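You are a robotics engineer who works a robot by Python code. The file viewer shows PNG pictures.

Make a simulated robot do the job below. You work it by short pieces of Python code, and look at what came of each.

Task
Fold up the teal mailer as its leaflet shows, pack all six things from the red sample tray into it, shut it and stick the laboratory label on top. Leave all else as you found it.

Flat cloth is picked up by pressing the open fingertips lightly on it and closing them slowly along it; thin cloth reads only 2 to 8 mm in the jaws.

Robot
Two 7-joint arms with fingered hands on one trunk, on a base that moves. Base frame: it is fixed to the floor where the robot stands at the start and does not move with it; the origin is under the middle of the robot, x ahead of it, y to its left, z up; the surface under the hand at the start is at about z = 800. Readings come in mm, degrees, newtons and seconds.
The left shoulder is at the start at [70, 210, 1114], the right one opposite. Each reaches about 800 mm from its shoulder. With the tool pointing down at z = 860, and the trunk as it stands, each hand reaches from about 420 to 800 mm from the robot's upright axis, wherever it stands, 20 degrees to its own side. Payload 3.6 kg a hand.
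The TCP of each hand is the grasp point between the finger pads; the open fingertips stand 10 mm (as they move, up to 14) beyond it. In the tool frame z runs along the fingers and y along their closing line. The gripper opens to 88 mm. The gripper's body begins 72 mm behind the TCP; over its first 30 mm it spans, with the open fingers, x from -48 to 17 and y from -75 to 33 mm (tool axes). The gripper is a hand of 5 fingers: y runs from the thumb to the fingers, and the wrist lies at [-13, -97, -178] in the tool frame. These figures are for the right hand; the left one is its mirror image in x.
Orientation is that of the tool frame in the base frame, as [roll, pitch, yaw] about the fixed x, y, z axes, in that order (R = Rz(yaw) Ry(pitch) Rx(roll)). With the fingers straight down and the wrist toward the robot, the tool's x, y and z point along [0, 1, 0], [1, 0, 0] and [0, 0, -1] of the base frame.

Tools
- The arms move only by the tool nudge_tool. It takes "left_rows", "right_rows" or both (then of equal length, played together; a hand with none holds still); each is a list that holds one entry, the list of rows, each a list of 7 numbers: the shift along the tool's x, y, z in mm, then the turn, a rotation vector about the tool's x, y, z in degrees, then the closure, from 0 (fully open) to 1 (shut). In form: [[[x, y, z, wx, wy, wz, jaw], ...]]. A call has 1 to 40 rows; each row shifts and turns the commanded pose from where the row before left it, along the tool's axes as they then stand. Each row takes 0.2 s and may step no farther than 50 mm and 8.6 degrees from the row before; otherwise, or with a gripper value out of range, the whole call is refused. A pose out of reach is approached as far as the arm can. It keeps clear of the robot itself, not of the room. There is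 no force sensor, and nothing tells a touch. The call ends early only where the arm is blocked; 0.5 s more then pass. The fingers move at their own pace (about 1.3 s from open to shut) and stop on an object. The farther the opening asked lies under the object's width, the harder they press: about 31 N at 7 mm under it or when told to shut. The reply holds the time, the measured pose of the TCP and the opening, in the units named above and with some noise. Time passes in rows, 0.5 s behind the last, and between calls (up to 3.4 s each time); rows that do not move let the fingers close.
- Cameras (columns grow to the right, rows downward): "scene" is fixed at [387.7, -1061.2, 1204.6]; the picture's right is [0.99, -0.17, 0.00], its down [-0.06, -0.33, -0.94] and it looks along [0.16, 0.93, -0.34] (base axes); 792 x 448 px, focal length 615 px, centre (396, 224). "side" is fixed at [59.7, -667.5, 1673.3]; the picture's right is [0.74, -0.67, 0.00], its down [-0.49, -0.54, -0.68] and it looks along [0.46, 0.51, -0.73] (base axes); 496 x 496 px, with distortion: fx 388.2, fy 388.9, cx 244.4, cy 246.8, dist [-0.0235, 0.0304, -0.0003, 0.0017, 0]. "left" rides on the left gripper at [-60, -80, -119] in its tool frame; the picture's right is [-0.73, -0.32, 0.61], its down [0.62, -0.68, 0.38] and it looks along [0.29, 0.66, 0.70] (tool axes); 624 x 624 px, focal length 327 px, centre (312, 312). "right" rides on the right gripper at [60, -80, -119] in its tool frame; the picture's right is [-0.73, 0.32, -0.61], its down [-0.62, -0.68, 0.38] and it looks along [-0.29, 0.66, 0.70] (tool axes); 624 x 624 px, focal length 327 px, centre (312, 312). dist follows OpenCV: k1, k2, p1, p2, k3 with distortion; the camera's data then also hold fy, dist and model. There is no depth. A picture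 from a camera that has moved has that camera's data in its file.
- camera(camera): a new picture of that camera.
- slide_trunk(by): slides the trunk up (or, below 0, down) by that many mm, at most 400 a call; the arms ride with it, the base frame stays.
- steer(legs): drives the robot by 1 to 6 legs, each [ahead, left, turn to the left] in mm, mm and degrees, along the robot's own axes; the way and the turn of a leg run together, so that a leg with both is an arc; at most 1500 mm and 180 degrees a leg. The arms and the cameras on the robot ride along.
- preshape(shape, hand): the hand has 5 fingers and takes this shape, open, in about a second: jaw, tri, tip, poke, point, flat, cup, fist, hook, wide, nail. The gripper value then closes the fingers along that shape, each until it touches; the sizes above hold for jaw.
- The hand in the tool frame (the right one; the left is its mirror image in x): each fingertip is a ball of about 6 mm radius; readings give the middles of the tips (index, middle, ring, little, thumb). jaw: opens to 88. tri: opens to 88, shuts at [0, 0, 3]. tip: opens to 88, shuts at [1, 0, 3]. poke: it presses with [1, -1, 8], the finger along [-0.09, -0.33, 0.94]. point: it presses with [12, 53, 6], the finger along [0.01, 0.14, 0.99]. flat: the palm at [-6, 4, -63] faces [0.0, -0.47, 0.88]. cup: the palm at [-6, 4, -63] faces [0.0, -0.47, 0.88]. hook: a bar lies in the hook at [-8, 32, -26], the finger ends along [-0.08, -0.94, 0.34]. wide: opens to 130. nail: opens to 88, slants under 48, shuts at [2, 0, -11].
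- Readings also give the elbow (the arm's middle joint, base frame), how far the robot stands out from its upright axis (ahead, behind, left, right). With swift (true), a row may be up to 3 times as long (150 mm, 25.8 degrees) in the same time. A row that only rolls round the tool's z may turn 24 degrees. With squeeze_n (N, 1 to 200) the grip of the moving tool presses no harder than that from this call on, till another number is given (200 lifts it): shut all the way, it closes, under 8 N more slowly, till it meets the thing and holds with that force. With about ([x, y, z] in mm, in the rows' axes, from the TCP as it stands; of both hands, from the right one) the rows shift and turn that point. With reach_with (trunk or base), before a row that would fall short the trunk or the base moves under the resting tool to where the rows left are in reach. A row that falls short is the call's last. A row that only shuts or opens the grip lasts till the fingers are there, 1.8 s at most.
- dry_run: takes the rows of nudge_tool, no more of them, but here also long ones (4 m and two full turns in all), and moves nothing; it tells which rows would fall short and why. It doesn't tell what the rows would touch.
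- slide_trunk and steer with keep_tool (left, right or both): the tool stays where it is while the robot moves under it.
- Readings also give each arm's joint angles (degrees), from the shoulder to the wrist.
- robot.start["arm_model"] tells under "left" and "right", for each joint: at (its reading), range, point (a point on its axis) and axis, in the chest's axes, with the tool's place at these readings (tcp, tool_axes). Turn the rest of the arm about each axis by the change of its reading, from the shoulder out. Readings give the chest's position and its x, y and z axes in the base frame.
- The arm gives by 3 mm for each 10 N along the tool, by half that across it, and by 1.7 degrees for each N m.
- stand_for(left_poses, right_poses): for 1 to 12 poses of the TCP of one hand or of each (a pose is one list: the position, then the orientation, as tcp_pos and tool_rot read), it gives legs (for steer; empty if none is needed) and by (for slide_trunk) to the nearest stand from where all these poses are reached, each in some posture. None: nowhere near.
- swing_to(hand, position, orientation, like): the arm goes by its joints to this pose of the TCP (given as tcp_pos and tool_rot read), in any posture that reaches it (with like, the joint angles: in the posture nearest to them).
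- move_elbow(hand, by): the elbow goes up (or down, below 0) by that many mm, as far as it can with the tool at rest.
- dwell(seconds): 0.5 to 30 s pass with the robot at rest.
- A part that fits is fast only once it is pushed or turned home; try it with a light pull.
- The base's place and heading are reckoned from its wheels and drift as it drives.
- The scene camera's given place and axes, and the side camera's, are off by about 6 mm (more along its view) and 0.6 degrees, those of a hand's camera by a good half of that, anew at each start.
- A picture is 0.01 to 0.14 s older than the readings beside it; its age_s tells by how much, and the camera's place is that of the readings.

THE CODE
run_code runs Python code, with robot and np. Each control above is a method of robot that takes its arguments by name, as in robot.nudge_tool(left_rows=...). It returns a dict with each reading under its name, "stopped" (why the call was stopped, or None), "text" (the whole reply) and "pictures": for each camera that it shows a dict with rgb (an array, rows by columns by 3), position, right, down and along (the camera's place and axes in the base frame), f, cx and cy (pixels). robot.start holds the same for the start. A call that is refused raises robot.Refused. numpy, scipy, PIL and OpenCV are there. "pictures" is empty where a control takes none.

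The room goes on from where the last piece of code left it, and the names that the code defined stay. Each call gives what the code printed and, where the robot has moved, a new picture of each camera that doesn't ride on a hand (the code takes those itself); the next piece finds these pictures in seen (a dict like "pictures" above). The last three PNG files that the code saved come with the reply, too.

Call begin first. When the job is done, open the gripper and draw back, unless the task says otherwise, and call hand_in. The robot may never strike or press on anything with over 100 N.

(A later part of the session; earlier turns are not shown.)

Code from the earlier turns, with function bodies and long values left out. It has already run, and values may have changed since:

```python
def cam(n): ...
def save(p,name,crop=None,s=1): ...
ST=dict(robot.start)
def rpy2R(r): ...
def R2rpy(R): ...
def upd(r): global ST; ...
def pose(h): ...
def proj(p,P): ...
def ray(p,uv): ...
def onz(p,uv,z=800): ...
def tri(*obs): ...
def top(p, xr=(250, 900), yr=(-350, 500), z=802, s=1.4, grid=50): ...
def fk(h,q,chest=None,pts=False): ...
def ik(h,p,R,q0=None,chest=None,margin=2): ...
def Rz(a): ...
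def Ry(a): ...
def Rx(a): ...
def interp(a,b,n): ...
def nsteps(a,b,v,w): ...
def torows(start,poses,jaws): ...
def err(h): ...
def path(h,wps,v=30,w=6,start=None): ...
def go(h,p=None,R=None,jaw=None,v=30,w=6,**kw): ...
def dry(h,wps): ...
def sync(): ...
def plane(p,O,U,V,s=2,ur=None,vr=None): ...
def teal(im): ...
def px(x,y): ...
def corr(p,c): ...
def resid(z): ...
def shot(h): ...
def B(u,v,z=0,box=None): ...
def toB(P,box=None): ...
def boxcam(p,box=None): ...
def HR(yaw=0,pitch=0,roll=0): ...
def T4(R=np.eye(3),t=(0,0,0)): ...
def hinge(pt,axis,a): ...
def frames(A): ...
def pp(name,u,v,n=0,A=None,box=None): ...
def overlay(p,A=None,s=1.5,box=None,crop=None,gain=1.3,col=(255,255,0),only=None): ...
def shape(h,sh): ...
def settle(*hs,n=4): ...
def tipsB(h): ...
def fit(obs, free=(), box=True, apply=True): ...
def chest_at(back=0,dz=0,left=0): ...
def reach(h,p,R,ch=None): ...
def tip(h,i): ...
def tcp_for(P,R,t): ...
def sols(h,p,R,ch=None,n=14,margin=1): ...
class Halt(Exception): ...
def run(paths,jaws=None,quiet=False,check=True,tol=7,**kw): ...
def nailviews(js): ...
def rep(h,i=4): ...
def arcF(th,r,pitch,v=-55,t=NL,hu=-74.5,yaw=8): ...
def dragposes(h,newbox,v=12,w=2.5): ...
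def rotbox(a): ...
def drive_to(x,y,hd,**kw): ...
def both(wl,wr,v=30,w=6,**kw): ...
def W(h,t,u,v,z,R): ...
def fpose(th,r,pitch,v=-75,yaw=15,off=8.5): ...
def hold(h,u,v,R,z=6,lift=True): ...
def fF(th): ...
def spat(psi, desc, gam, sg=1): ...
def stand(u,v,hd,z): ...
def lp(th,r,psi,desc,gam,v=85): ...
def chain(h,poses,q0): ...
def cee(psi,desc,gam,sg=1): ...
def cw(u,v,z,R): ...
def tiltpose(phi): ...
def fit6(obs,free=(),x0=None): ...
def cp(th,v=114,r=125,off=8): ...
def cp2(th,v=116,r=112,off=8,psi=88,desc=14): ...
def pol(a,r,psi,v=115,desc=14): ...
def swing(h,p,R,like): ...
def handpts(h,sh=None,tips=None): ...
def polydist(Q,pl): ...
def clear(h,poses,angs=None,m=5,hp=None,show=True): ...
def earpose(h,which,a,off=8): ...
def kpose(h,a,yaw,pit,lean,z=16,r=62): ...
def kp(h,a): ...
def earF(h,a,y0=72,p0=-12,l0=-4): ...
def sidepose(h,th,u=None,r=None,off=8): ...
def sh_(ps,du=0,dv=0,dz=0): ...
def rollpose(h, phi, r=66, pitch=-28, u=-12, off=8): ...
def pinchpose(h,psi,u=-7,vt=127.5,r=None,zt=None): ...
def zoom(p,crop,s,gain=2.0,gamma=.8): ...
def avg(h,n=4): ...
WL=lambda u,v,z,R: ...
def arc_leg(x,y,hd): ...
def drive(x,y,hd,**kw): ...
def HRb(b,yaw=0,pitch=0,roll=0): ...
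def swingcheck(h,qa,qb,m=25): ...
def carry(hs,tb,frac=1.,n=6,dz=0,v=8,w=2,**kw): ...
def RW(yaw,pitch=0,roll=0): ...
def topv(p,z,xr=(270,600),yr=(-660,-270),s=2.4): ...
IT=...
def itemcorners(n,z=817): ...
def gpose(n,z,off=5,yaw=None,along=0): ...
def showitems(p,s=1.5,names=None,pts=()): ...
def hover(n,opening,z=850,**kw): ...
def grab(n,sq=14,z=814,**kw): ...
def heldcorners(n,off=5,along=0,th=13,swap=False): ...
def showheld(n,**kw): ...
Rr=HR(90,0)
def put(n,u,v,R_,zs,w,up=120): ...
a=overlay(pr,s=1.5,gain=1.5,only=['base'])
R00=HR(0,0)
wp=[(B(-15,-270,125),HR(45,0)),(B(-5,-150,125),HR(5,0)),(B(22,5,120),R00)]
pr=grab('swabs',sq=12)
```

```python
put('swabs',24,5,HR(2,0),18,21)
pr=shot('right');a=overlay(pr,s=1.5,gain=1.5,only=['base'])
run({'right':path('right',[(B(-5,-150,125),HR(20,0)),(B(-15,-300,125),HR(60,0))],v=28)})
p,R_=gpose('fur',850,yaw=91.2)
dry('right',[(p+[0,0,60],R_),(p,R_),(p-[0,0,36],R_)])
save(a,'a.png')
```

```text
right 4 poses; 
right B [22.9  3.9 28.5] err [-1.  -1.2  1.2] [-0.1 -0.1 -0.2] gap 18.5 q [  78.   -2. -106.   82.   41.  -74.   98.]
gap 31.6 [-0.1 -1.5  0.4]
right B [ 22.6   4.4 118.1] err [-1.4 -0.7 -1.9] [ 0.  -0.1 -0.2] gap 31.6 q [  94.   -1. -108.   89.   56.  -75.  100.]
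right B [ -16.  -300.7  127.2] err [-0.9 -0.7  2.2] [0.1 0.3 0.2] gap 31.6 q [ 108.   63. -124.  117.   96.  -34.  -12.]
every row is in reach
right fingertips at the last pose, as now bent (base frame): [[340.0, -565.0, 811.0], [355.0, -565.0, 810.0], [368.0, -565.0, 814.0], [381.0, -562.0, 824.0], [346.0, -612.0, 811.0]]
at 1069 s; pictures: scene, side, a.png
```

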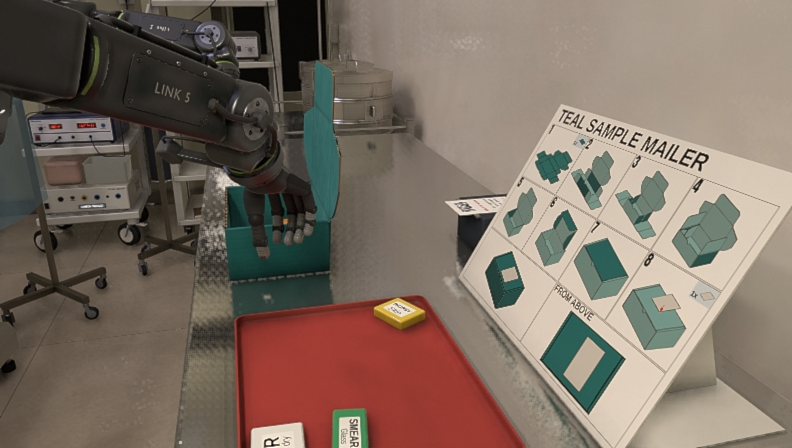

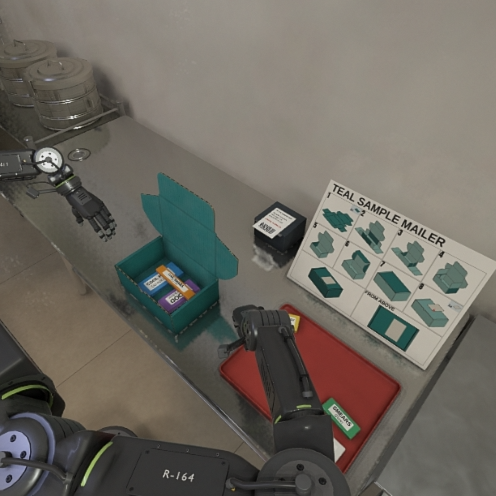

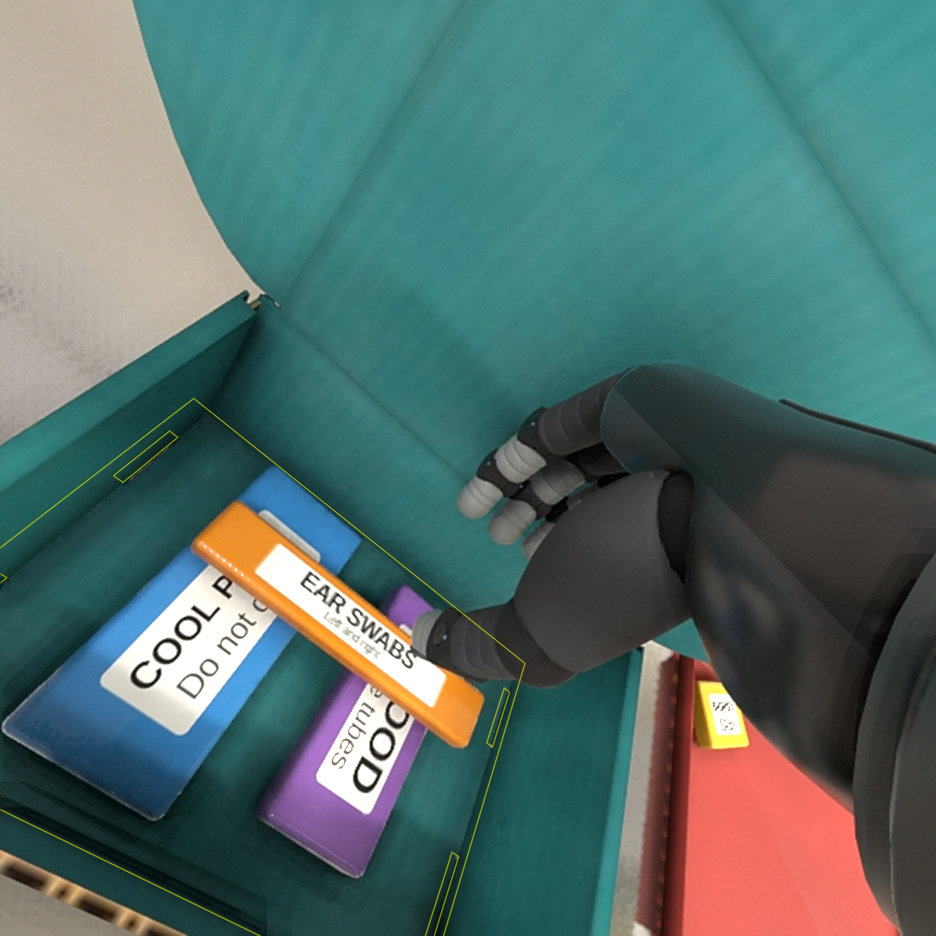

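```python
im=hover('fur',88,yaw=91.2);print(np.array(ST['right_fingertips']));save(im,'a.png')
```

```text
right B [ -41.  -544.    48.7] err [-2.  -2.5 -1.3] [-0.   0.1 -0.3] gap 87.6 q [  85.   76. -112.   78.  136.  -66. -102.]
[[  5.2  49.    1.6]
 [ -8.8  49.5   3.2]
 [-22.8  50.2  -0.3]
 [-35.4  47.8 -15.7]
 [  0.7 -49.9   1.1]]
at 1073 s; pictures: scene, side, a.png
```

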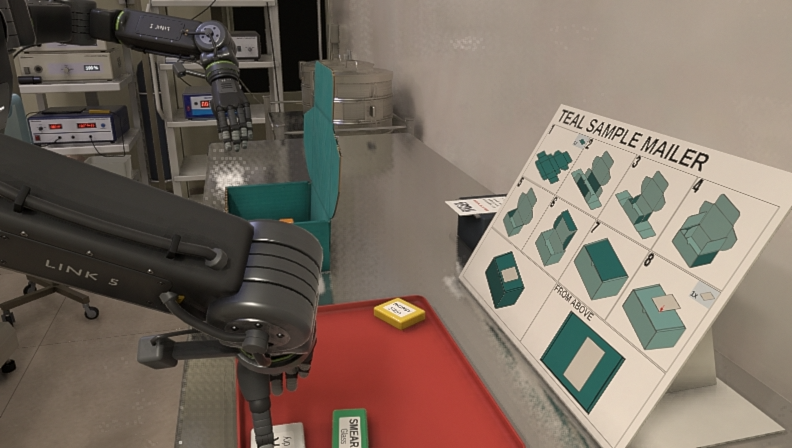

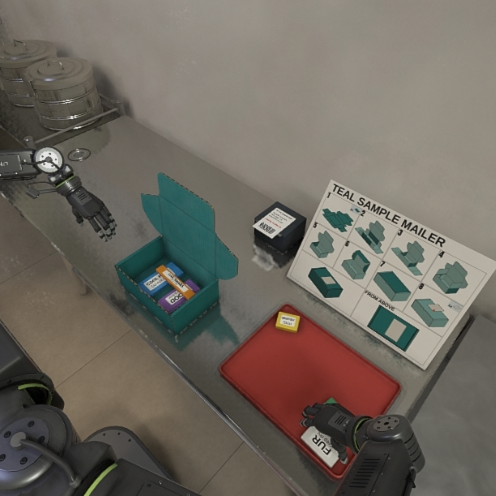

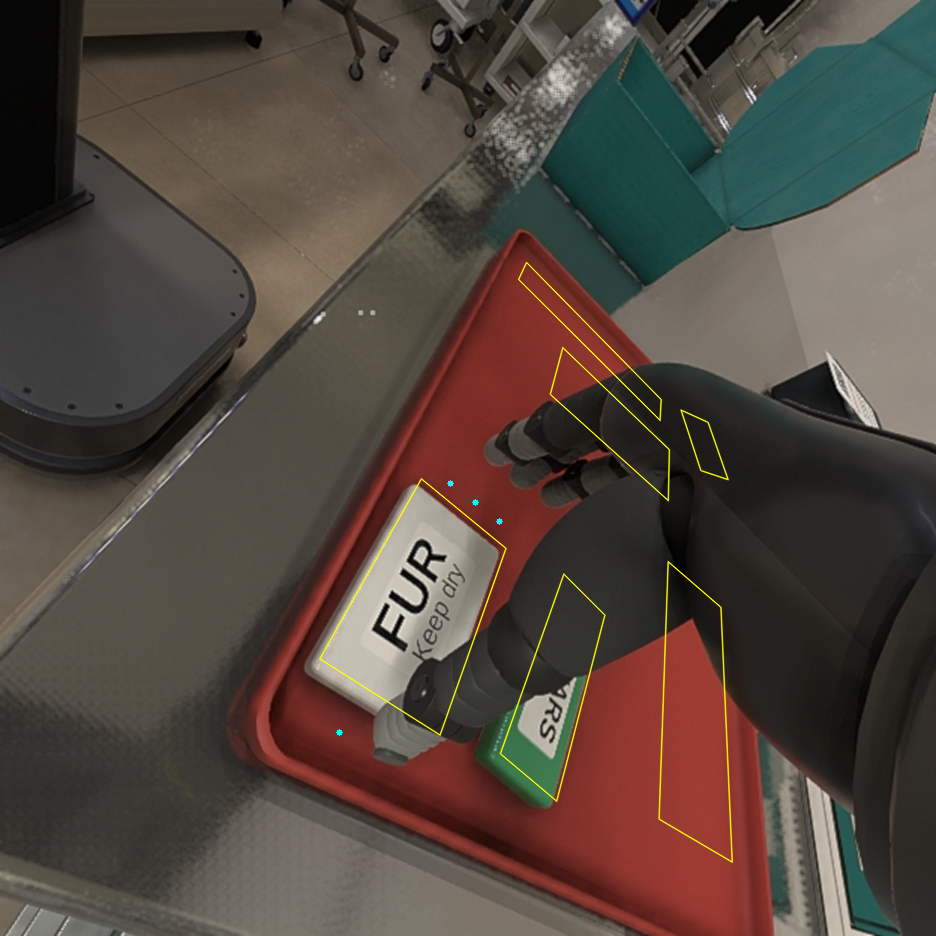

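```python
IT['fur']['c']=(351,-588)
pr=grab('fur',sq=12,yaw=91.2);IT['fur']['zg']=814.5
run({'right':path('right',[(np.array([345,-520,925.]),RW(88)),(B(-20,-250,125),Rr),(B(-27,38,115),Rr)],v=25,w=5)})
save(showheld('fur',th=12,swap=True),'a.png')
```

```text
right B [ -40.6 -541.3   14.5] err [-1.2  0.7  0.5] [-0.   0.1 -0.3] gap 87.6 q [  79.   72. -112.   73.  139.  -63. -107.]
gap 77.3 z 814.9 [  5.4  41.8   4.2  -8.5  42.3   3.  -22.6  41.7  -0.6 -34.7  38.  -11.6  -0.4 -47.2   1.9]
right B [ -41.2 -541.8   57.4] err [-1.8  0.2 -1.6] [-0.  -0.  -0.3] gap 77.4 q [  85.   77. -109.   78.  134.  -67. -101.]
right B [-27.   39.8 116.4] err [-0.1  1.8  1.4] [-0.  -0.  -0.1] gap 76.1 q [  95.    4. -112.   84.  110.  -34.  -19.]
at 1086 s; pictures: scene, side, a.png
```

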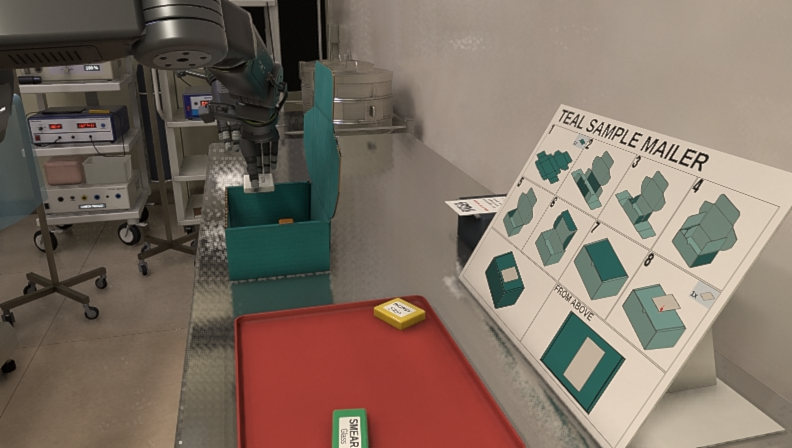

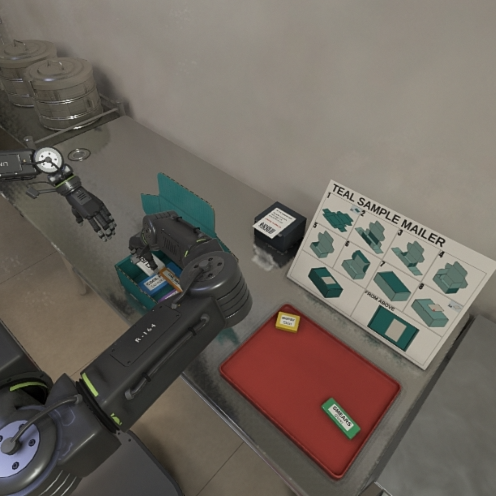

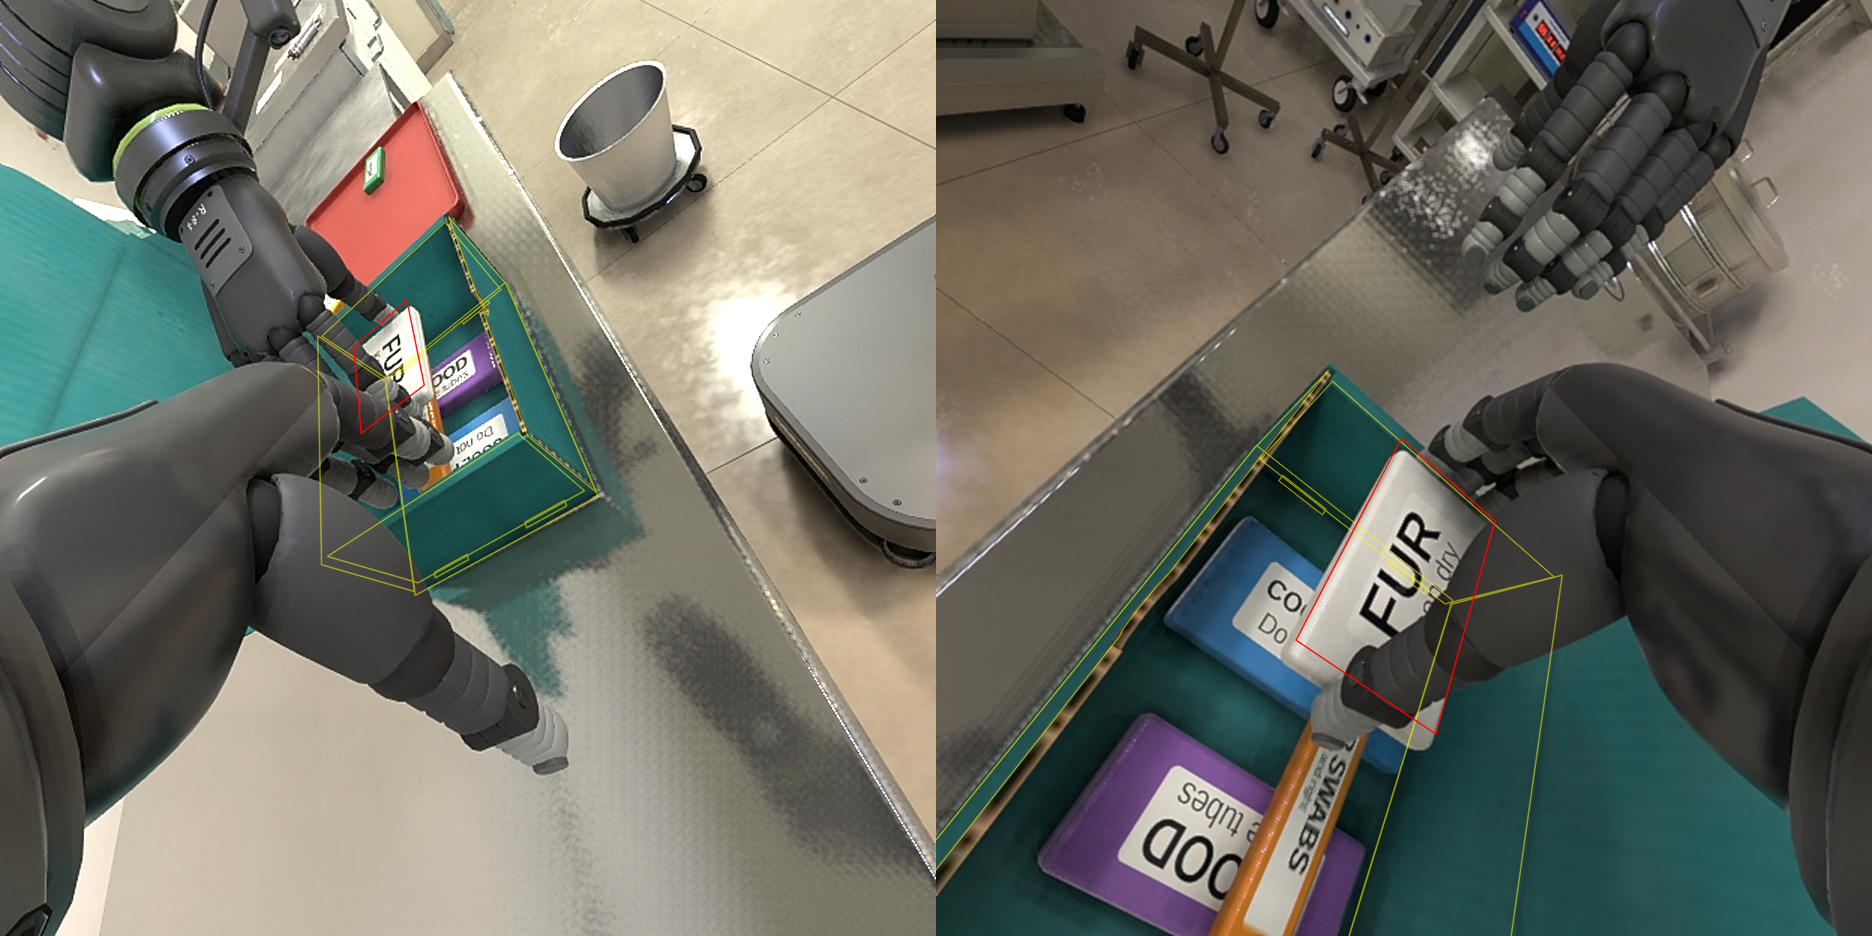

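```python
put('fur',-27,42,Rr,15,75)
pr=shot('right');a=overlay(pr,s=1.5,gain=1.5,only=['base'])
run({'right':path('right',[(B(-15,-250,125),Rr),(np.array([400,-400,925.]),RW(55))],v=28)})
shape('right','tri');print(np.array(ST['right_fingertips']))
im=hover('biopsy',56,off=1);print(np.array(ST['right_fingertips']))
save(np.hstack([a,im]),'a.png')
```

```text
right 4 poses; 
right B [-27.   42.9  26.4] err [-0.   0.9  2.4] [ 0.1 -0.1 -0.1] gap 76.2 q [  84.    1. -115.   76.  106.  -28.  -24.]
gap 83.1 [-1.5 -0.5  1.7]
right B [-28.   40.6 120.2] err [-0.9 -1.5  0.2] [-0.1 -0.1 -0.1] gap 83.1 q [  96.    5. -110.   84.  110.  -35.  -18.]
right B [  26.6 -359.1  126.3] err [-1.5 -0.8  1.3] [-0.1 -0.2 -0. ] gap 83.1 q [ 101.   67. -116.  108.   99.  -38.  -16.]
[[  6.9  48.7   2.9]
 [ -6.8  49.5   3.6]
 [-21.   -6.1 -42.4]
 [-30.7  -6.4 -46.1]
 [  0.7 -50.1   1.8]]
right B [ 139.  -305.8   52.5] err [-3.3 -0.9  2.5] [0.  0.1 0.1] gap 55.8 q [  93.   41. -121.   83.   79.  -26.   25.]
[[  6.7  34.2   3. ]
 [ -6.7  33.2   2.8]
 [-21.2  -6.6 -46. ]
 [-31.2  -6.9 -50.9]
 [ -0.3 -34.1   3.4]]
at 1107 s; pictures: scene, side, a.png
```

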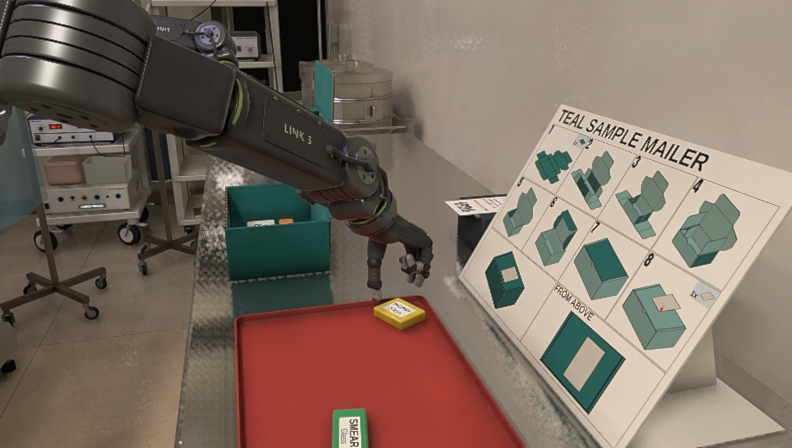

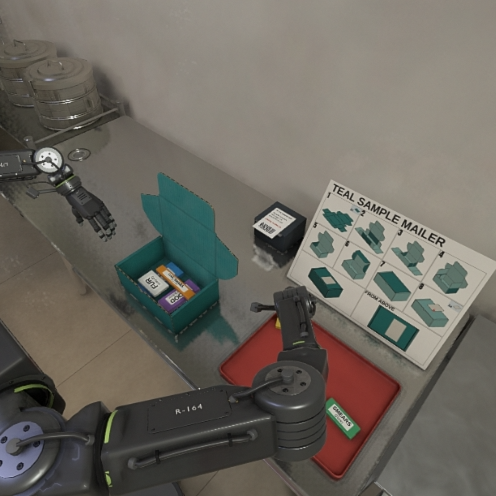

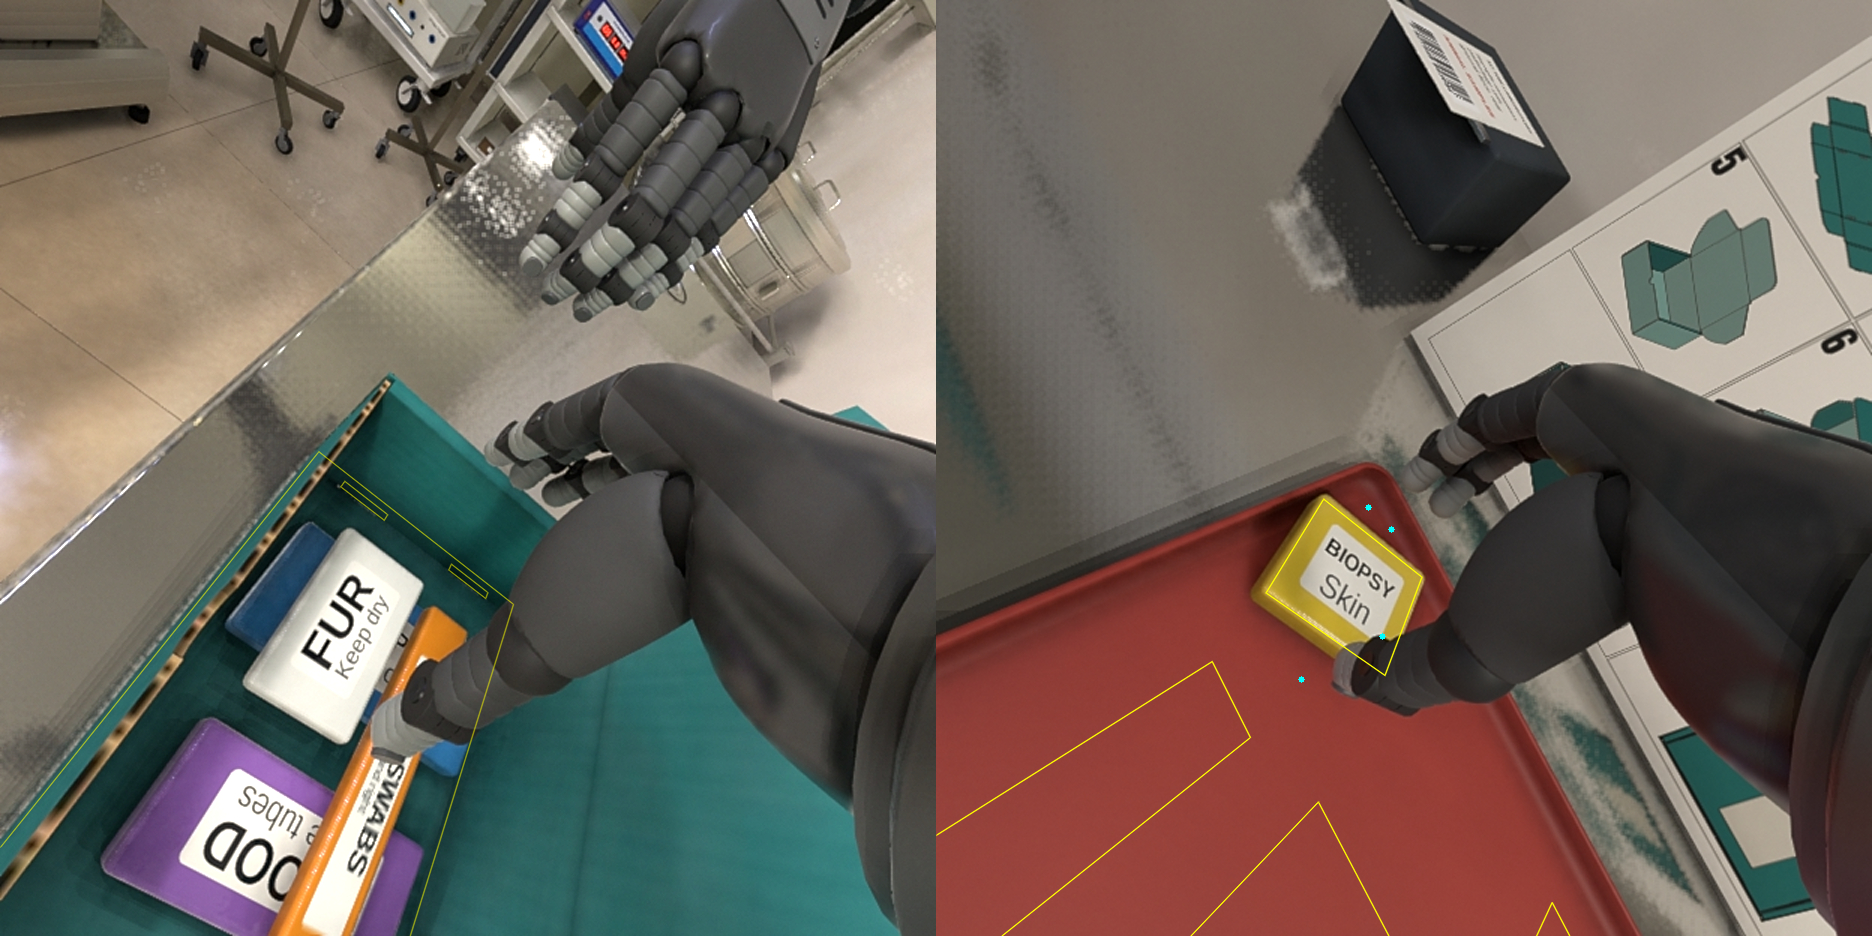

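```python
pr=grab('biopsy',sq=10,off=2);IT['biopsy']['zg']=814.8
run({'right':path('right',[(np.array([430,-370,925.]),RW(55)),(B(-15,-260,125),HR(80,0)),(B(-23,-41,115),Rr)],v=25,w=5)})
save(showheld('biopsy',th=13,off=2),'a.png')
```

```text
right B [ 141.4 -304.5   15.1] err [-0.4 -0.4  1.1] [-0.1  0.1  0.2] gap 55.8 q [  88.   39. -121.   78.   77.  -22.   26.]
gap 40.1 z 815.1 [  8.   25.1   2.8  -6.3  25.6   3.  -20.5  -4.1 -55.  -30.   -4.5 -58.7  -0.9 -28.5   1.8]
right B [ 141.1 -304.6   60.1] err [-0.7 -0.5  1.1] [0.1 0.1 0. ] gap 40.1 q [  93.   42. -120.   83.   79.  -27.   25.]
right B [-21.4 -42.2 116.1] err [ 1.6 -1.1  1.1] [ 0.1  0.2 -0.2] gap 39.8 q [  93.   20. -109.   95.  105.  -37.  -22.]
at 1120 s; pictures: scene, side, a.png
```

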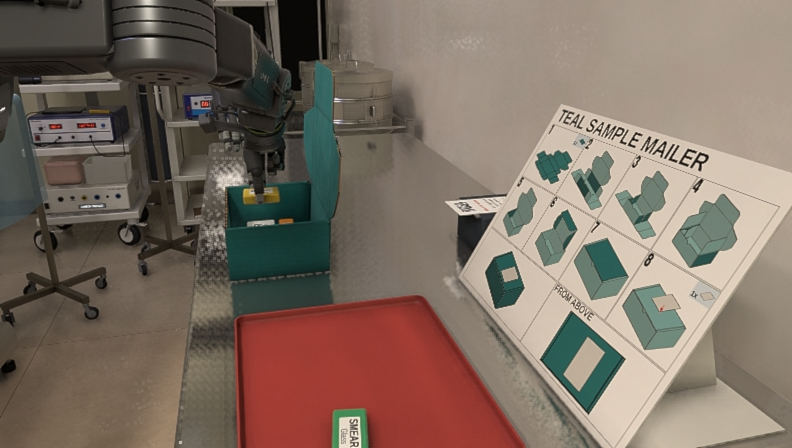

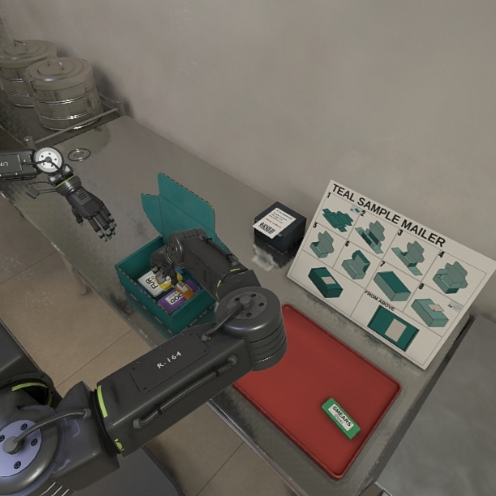

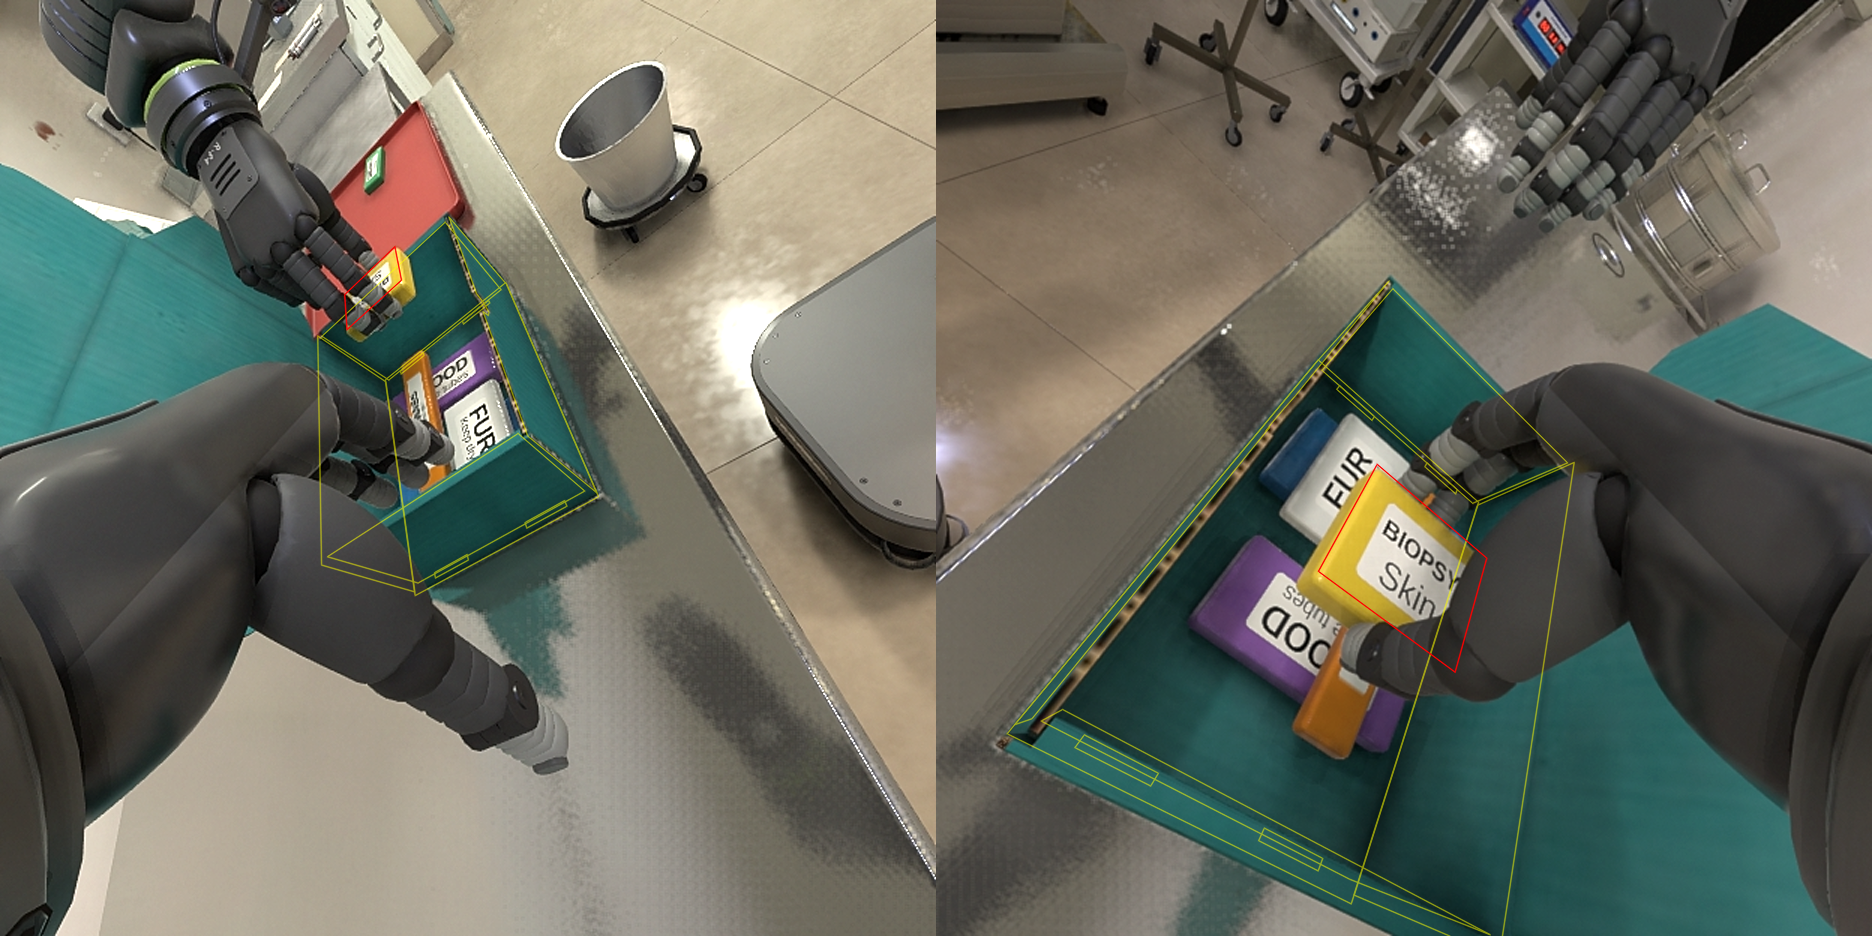

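```python
put('biopsy',-25,-39,Rr,19,40)
pr=shot('right');a=overlay(pr,s=1.5,gain=1.5,only=['base'])
run({'right':path('right',[(B(-15,-250,125),Rr),(np.array([400,-480,925.]),RW(35))],v=28)})
shape('right','jaw');IT['smears']['c']=(419,-581)
im=hover('smears',46)
save(np.hstack([a,im]),'a.png')
```

```text
right 4 poses; 
right B [-24.8 -38.4  29.2] err [0.2 0.6 0.9] [ 0.1  0.2 -0.3] gap 39.8 q [  85.   16. -114.   89.  102.  -29.  -25.]
gap 52.2 [ 0.7 -0.3  1.2]
right B [-25.  -39.6 121. ] err [ 0.1 -0.6  1. ] [ 0.1  0.1 -0.3] gap 52.2 q [  94.   19. -109.   96.  106.  -36.  -21.]
right B [  25.2 -438.9  126. ] err [ 2.9 -0.5  1. ] [ 0.2  0.2 -0.3] gap 52.2 q [  97.   78. -111.  109.   85.  -38.    3.]
right B [  33.5 -537.7   50.8] err [-1.  -2.4  0.8] [0.1 0.2 0. ] gap 45.8 q [  88.   78. -114.  102.   49.  -38.   58.]
at 1137 s; pictures: scene, side, a.png
```

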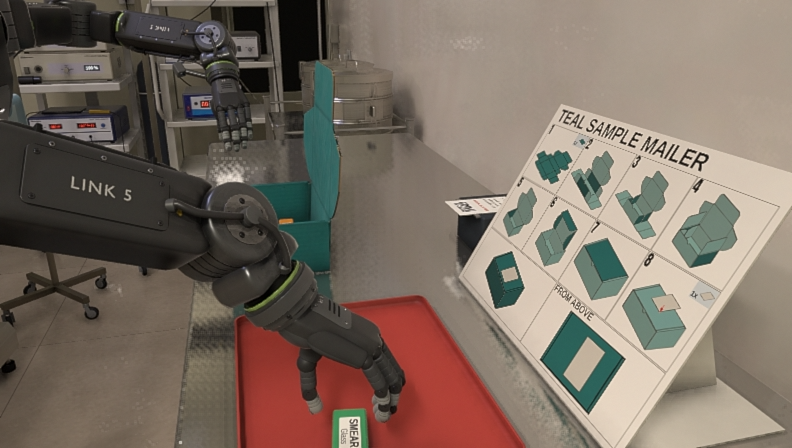

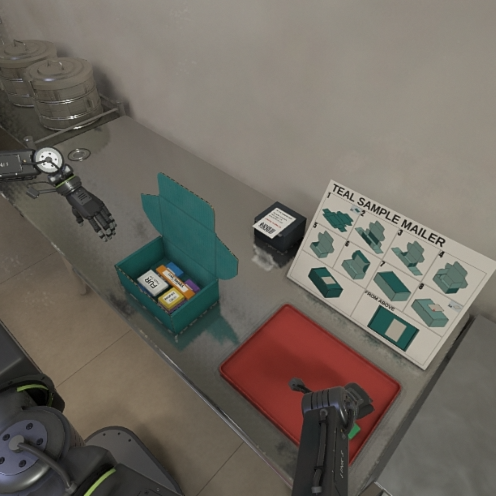

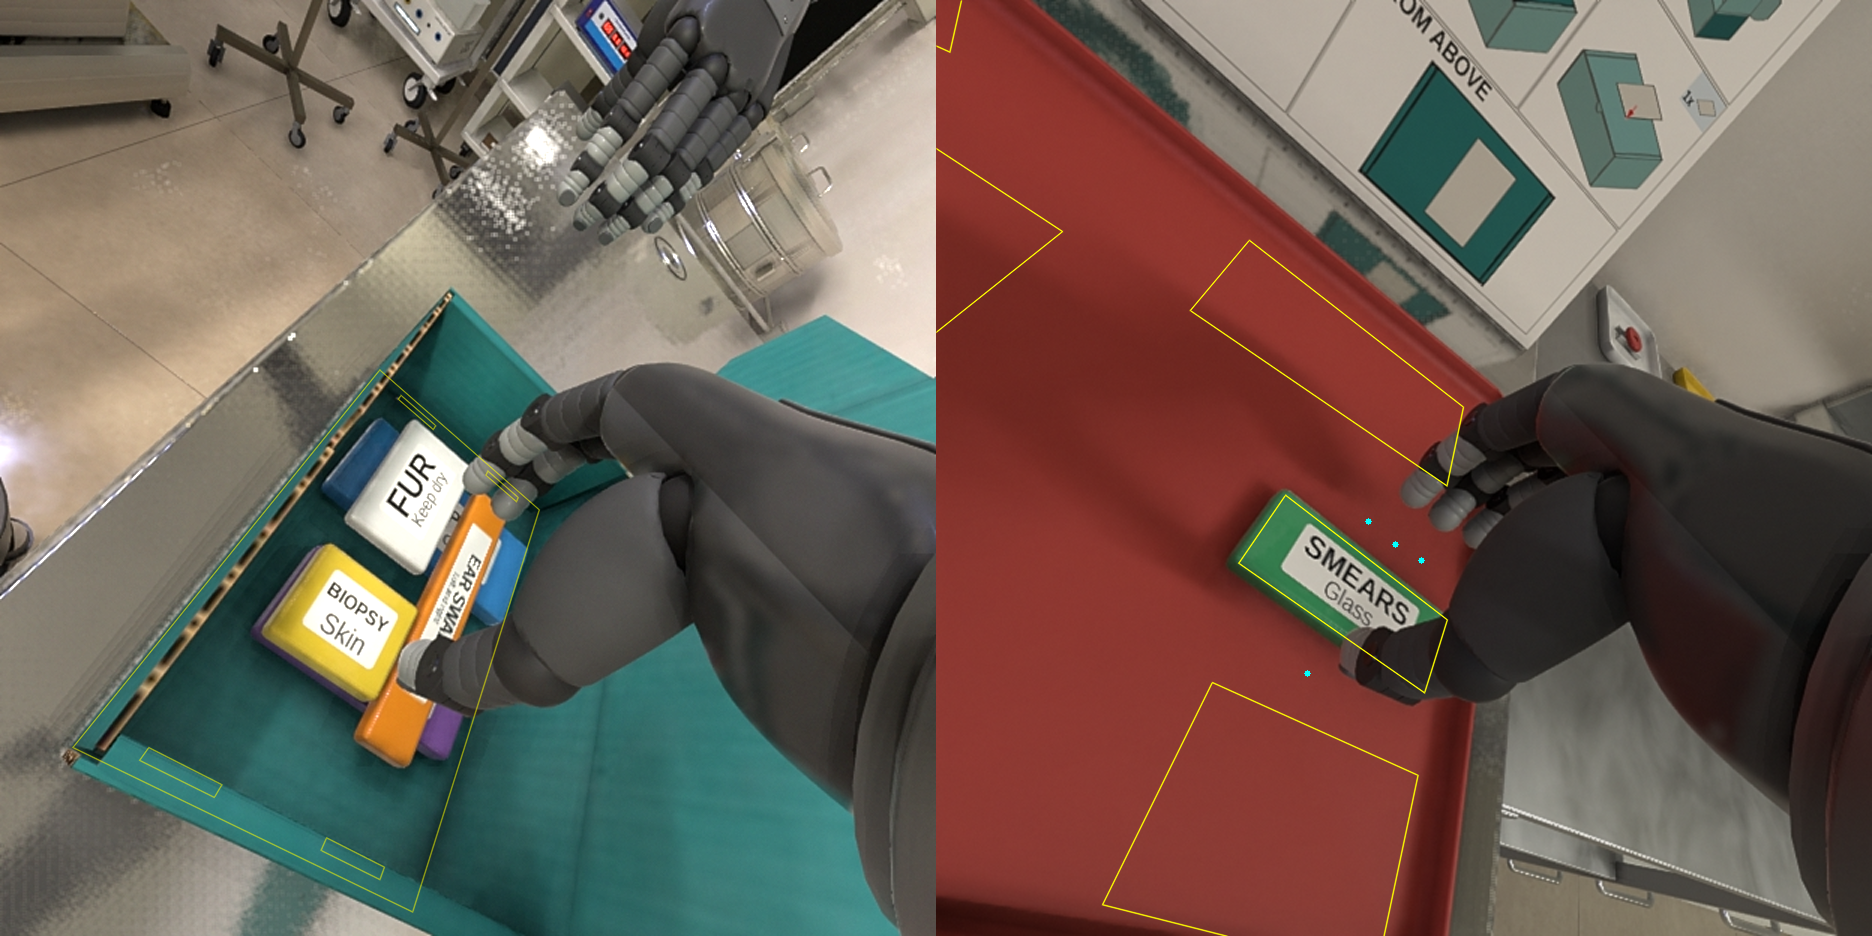

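```python
pr=grab('smears',sq=10);IT['smears']['zg']=814.8
run({'right':path('right',[(np.array([400,-480,925.]),RW(35)),(B(-15,-260,125),HR(80,0)),(B(-5,35,115),Rr)],v=25,w=5)})
a=showheld('smears',th=14)
save(a,'a.png')
```

```text
right B [  34.8 -536.    16. ] err [ 0.2 -0.6  2. ] [0.1 0.1 0. ] gap 45.8 q [  83.   76. -114.   99.   43.  -34.   64.]
gap 28.5 z 816.0 [  5.3  19.3   3.3  -9.2  19.3   3.1 -22.2  17.4   1.3 -35.5  15.7  -9.6   0.9 -22.8   1.7]
right B [  32.4 -534.8   60.4] err [-2.3  0.4  1.4] [0.1 0.1 0. ] gap 28.7 q [  88.   79. -112.  103.   50.  -40.   57.]
right B [ -4.4  37.9 115.3] err [0.4 2.9 0.3] [-0.1  0.1 -0.3] gap 27.2 q [  87.    5. -102.   78.  103.  -42.  -23.]
at 1150 s; pictures: scene, side, a.png
```

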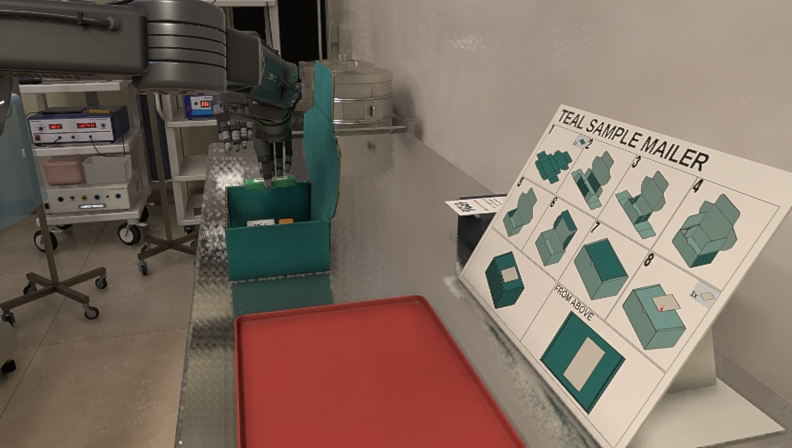

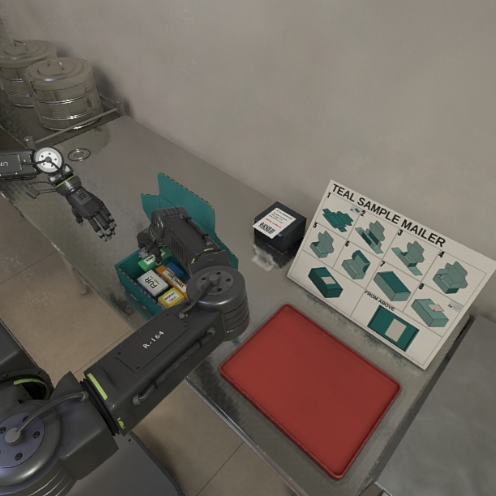

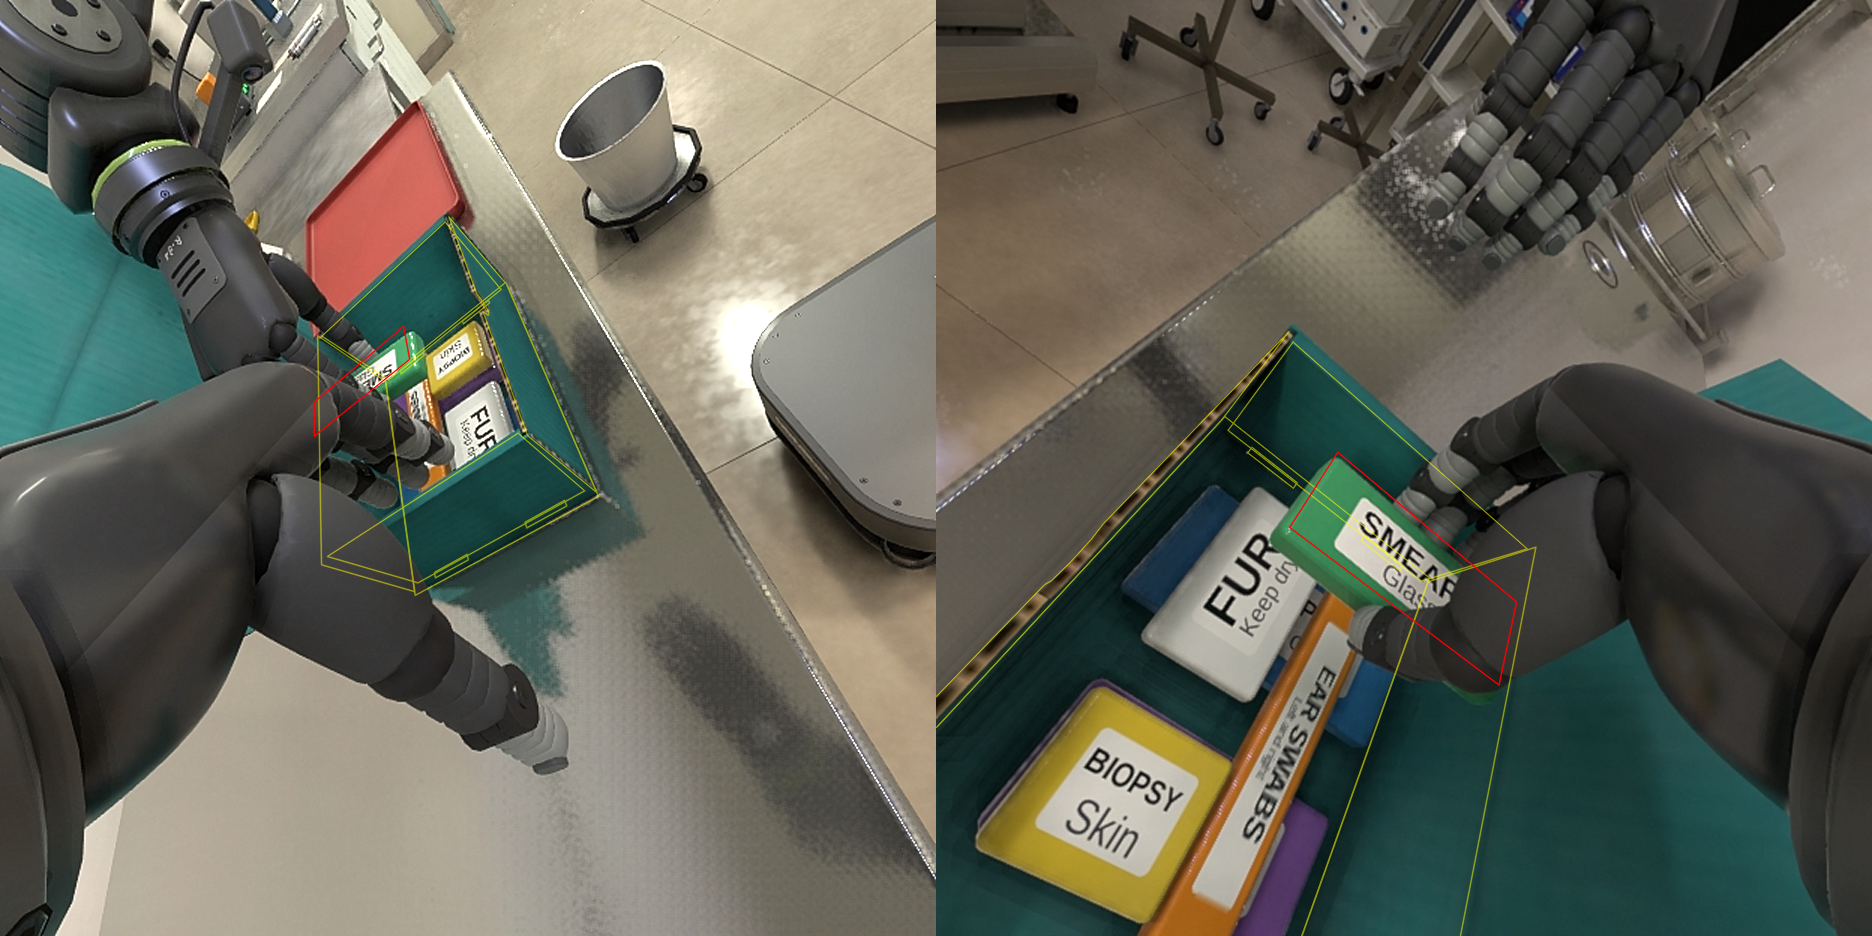

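```python
IT['smears']['zg']=815.3
put('smears',-3,36,Rr,28.5,29)
go('right',B(-25,-30,135),HR(90,10),v=20)
pr=avg('right',2);pl=shot('left');save(np.hstack([overlay(pl,s=1.5,gain=1.5),overlay(pr,s=1.5,gain=1.5)]),'a.png')
```

```text
right 4 poses; 
right B [-3.3 34.3 40.3] err [-0.2 -1.7  2. ] [ 0.2  0.  -0.3] gap 27.0 q [  78.    4. -103.   72.  100.  -39.  -28.]
gap 42.9 [-0.2 -1.7  1.6]
right B [ -3.8  36.7 121.1] err [-0.9  0.7  1.1] [ 0.2 -0.1 -0.3] gap 42.9 q [ 87.   6. -99.  78. 102. -45. -22.]
right B [-27.3 -29.9 135. ] err [-2.3 -0.1  0. ] [ 0.1 -0.2 -0.5] gap 42.9 q [  96.   13. -105.   92.  102.  -50.  -14.]
at 1160 s; pictures: scene, side, a.png
```

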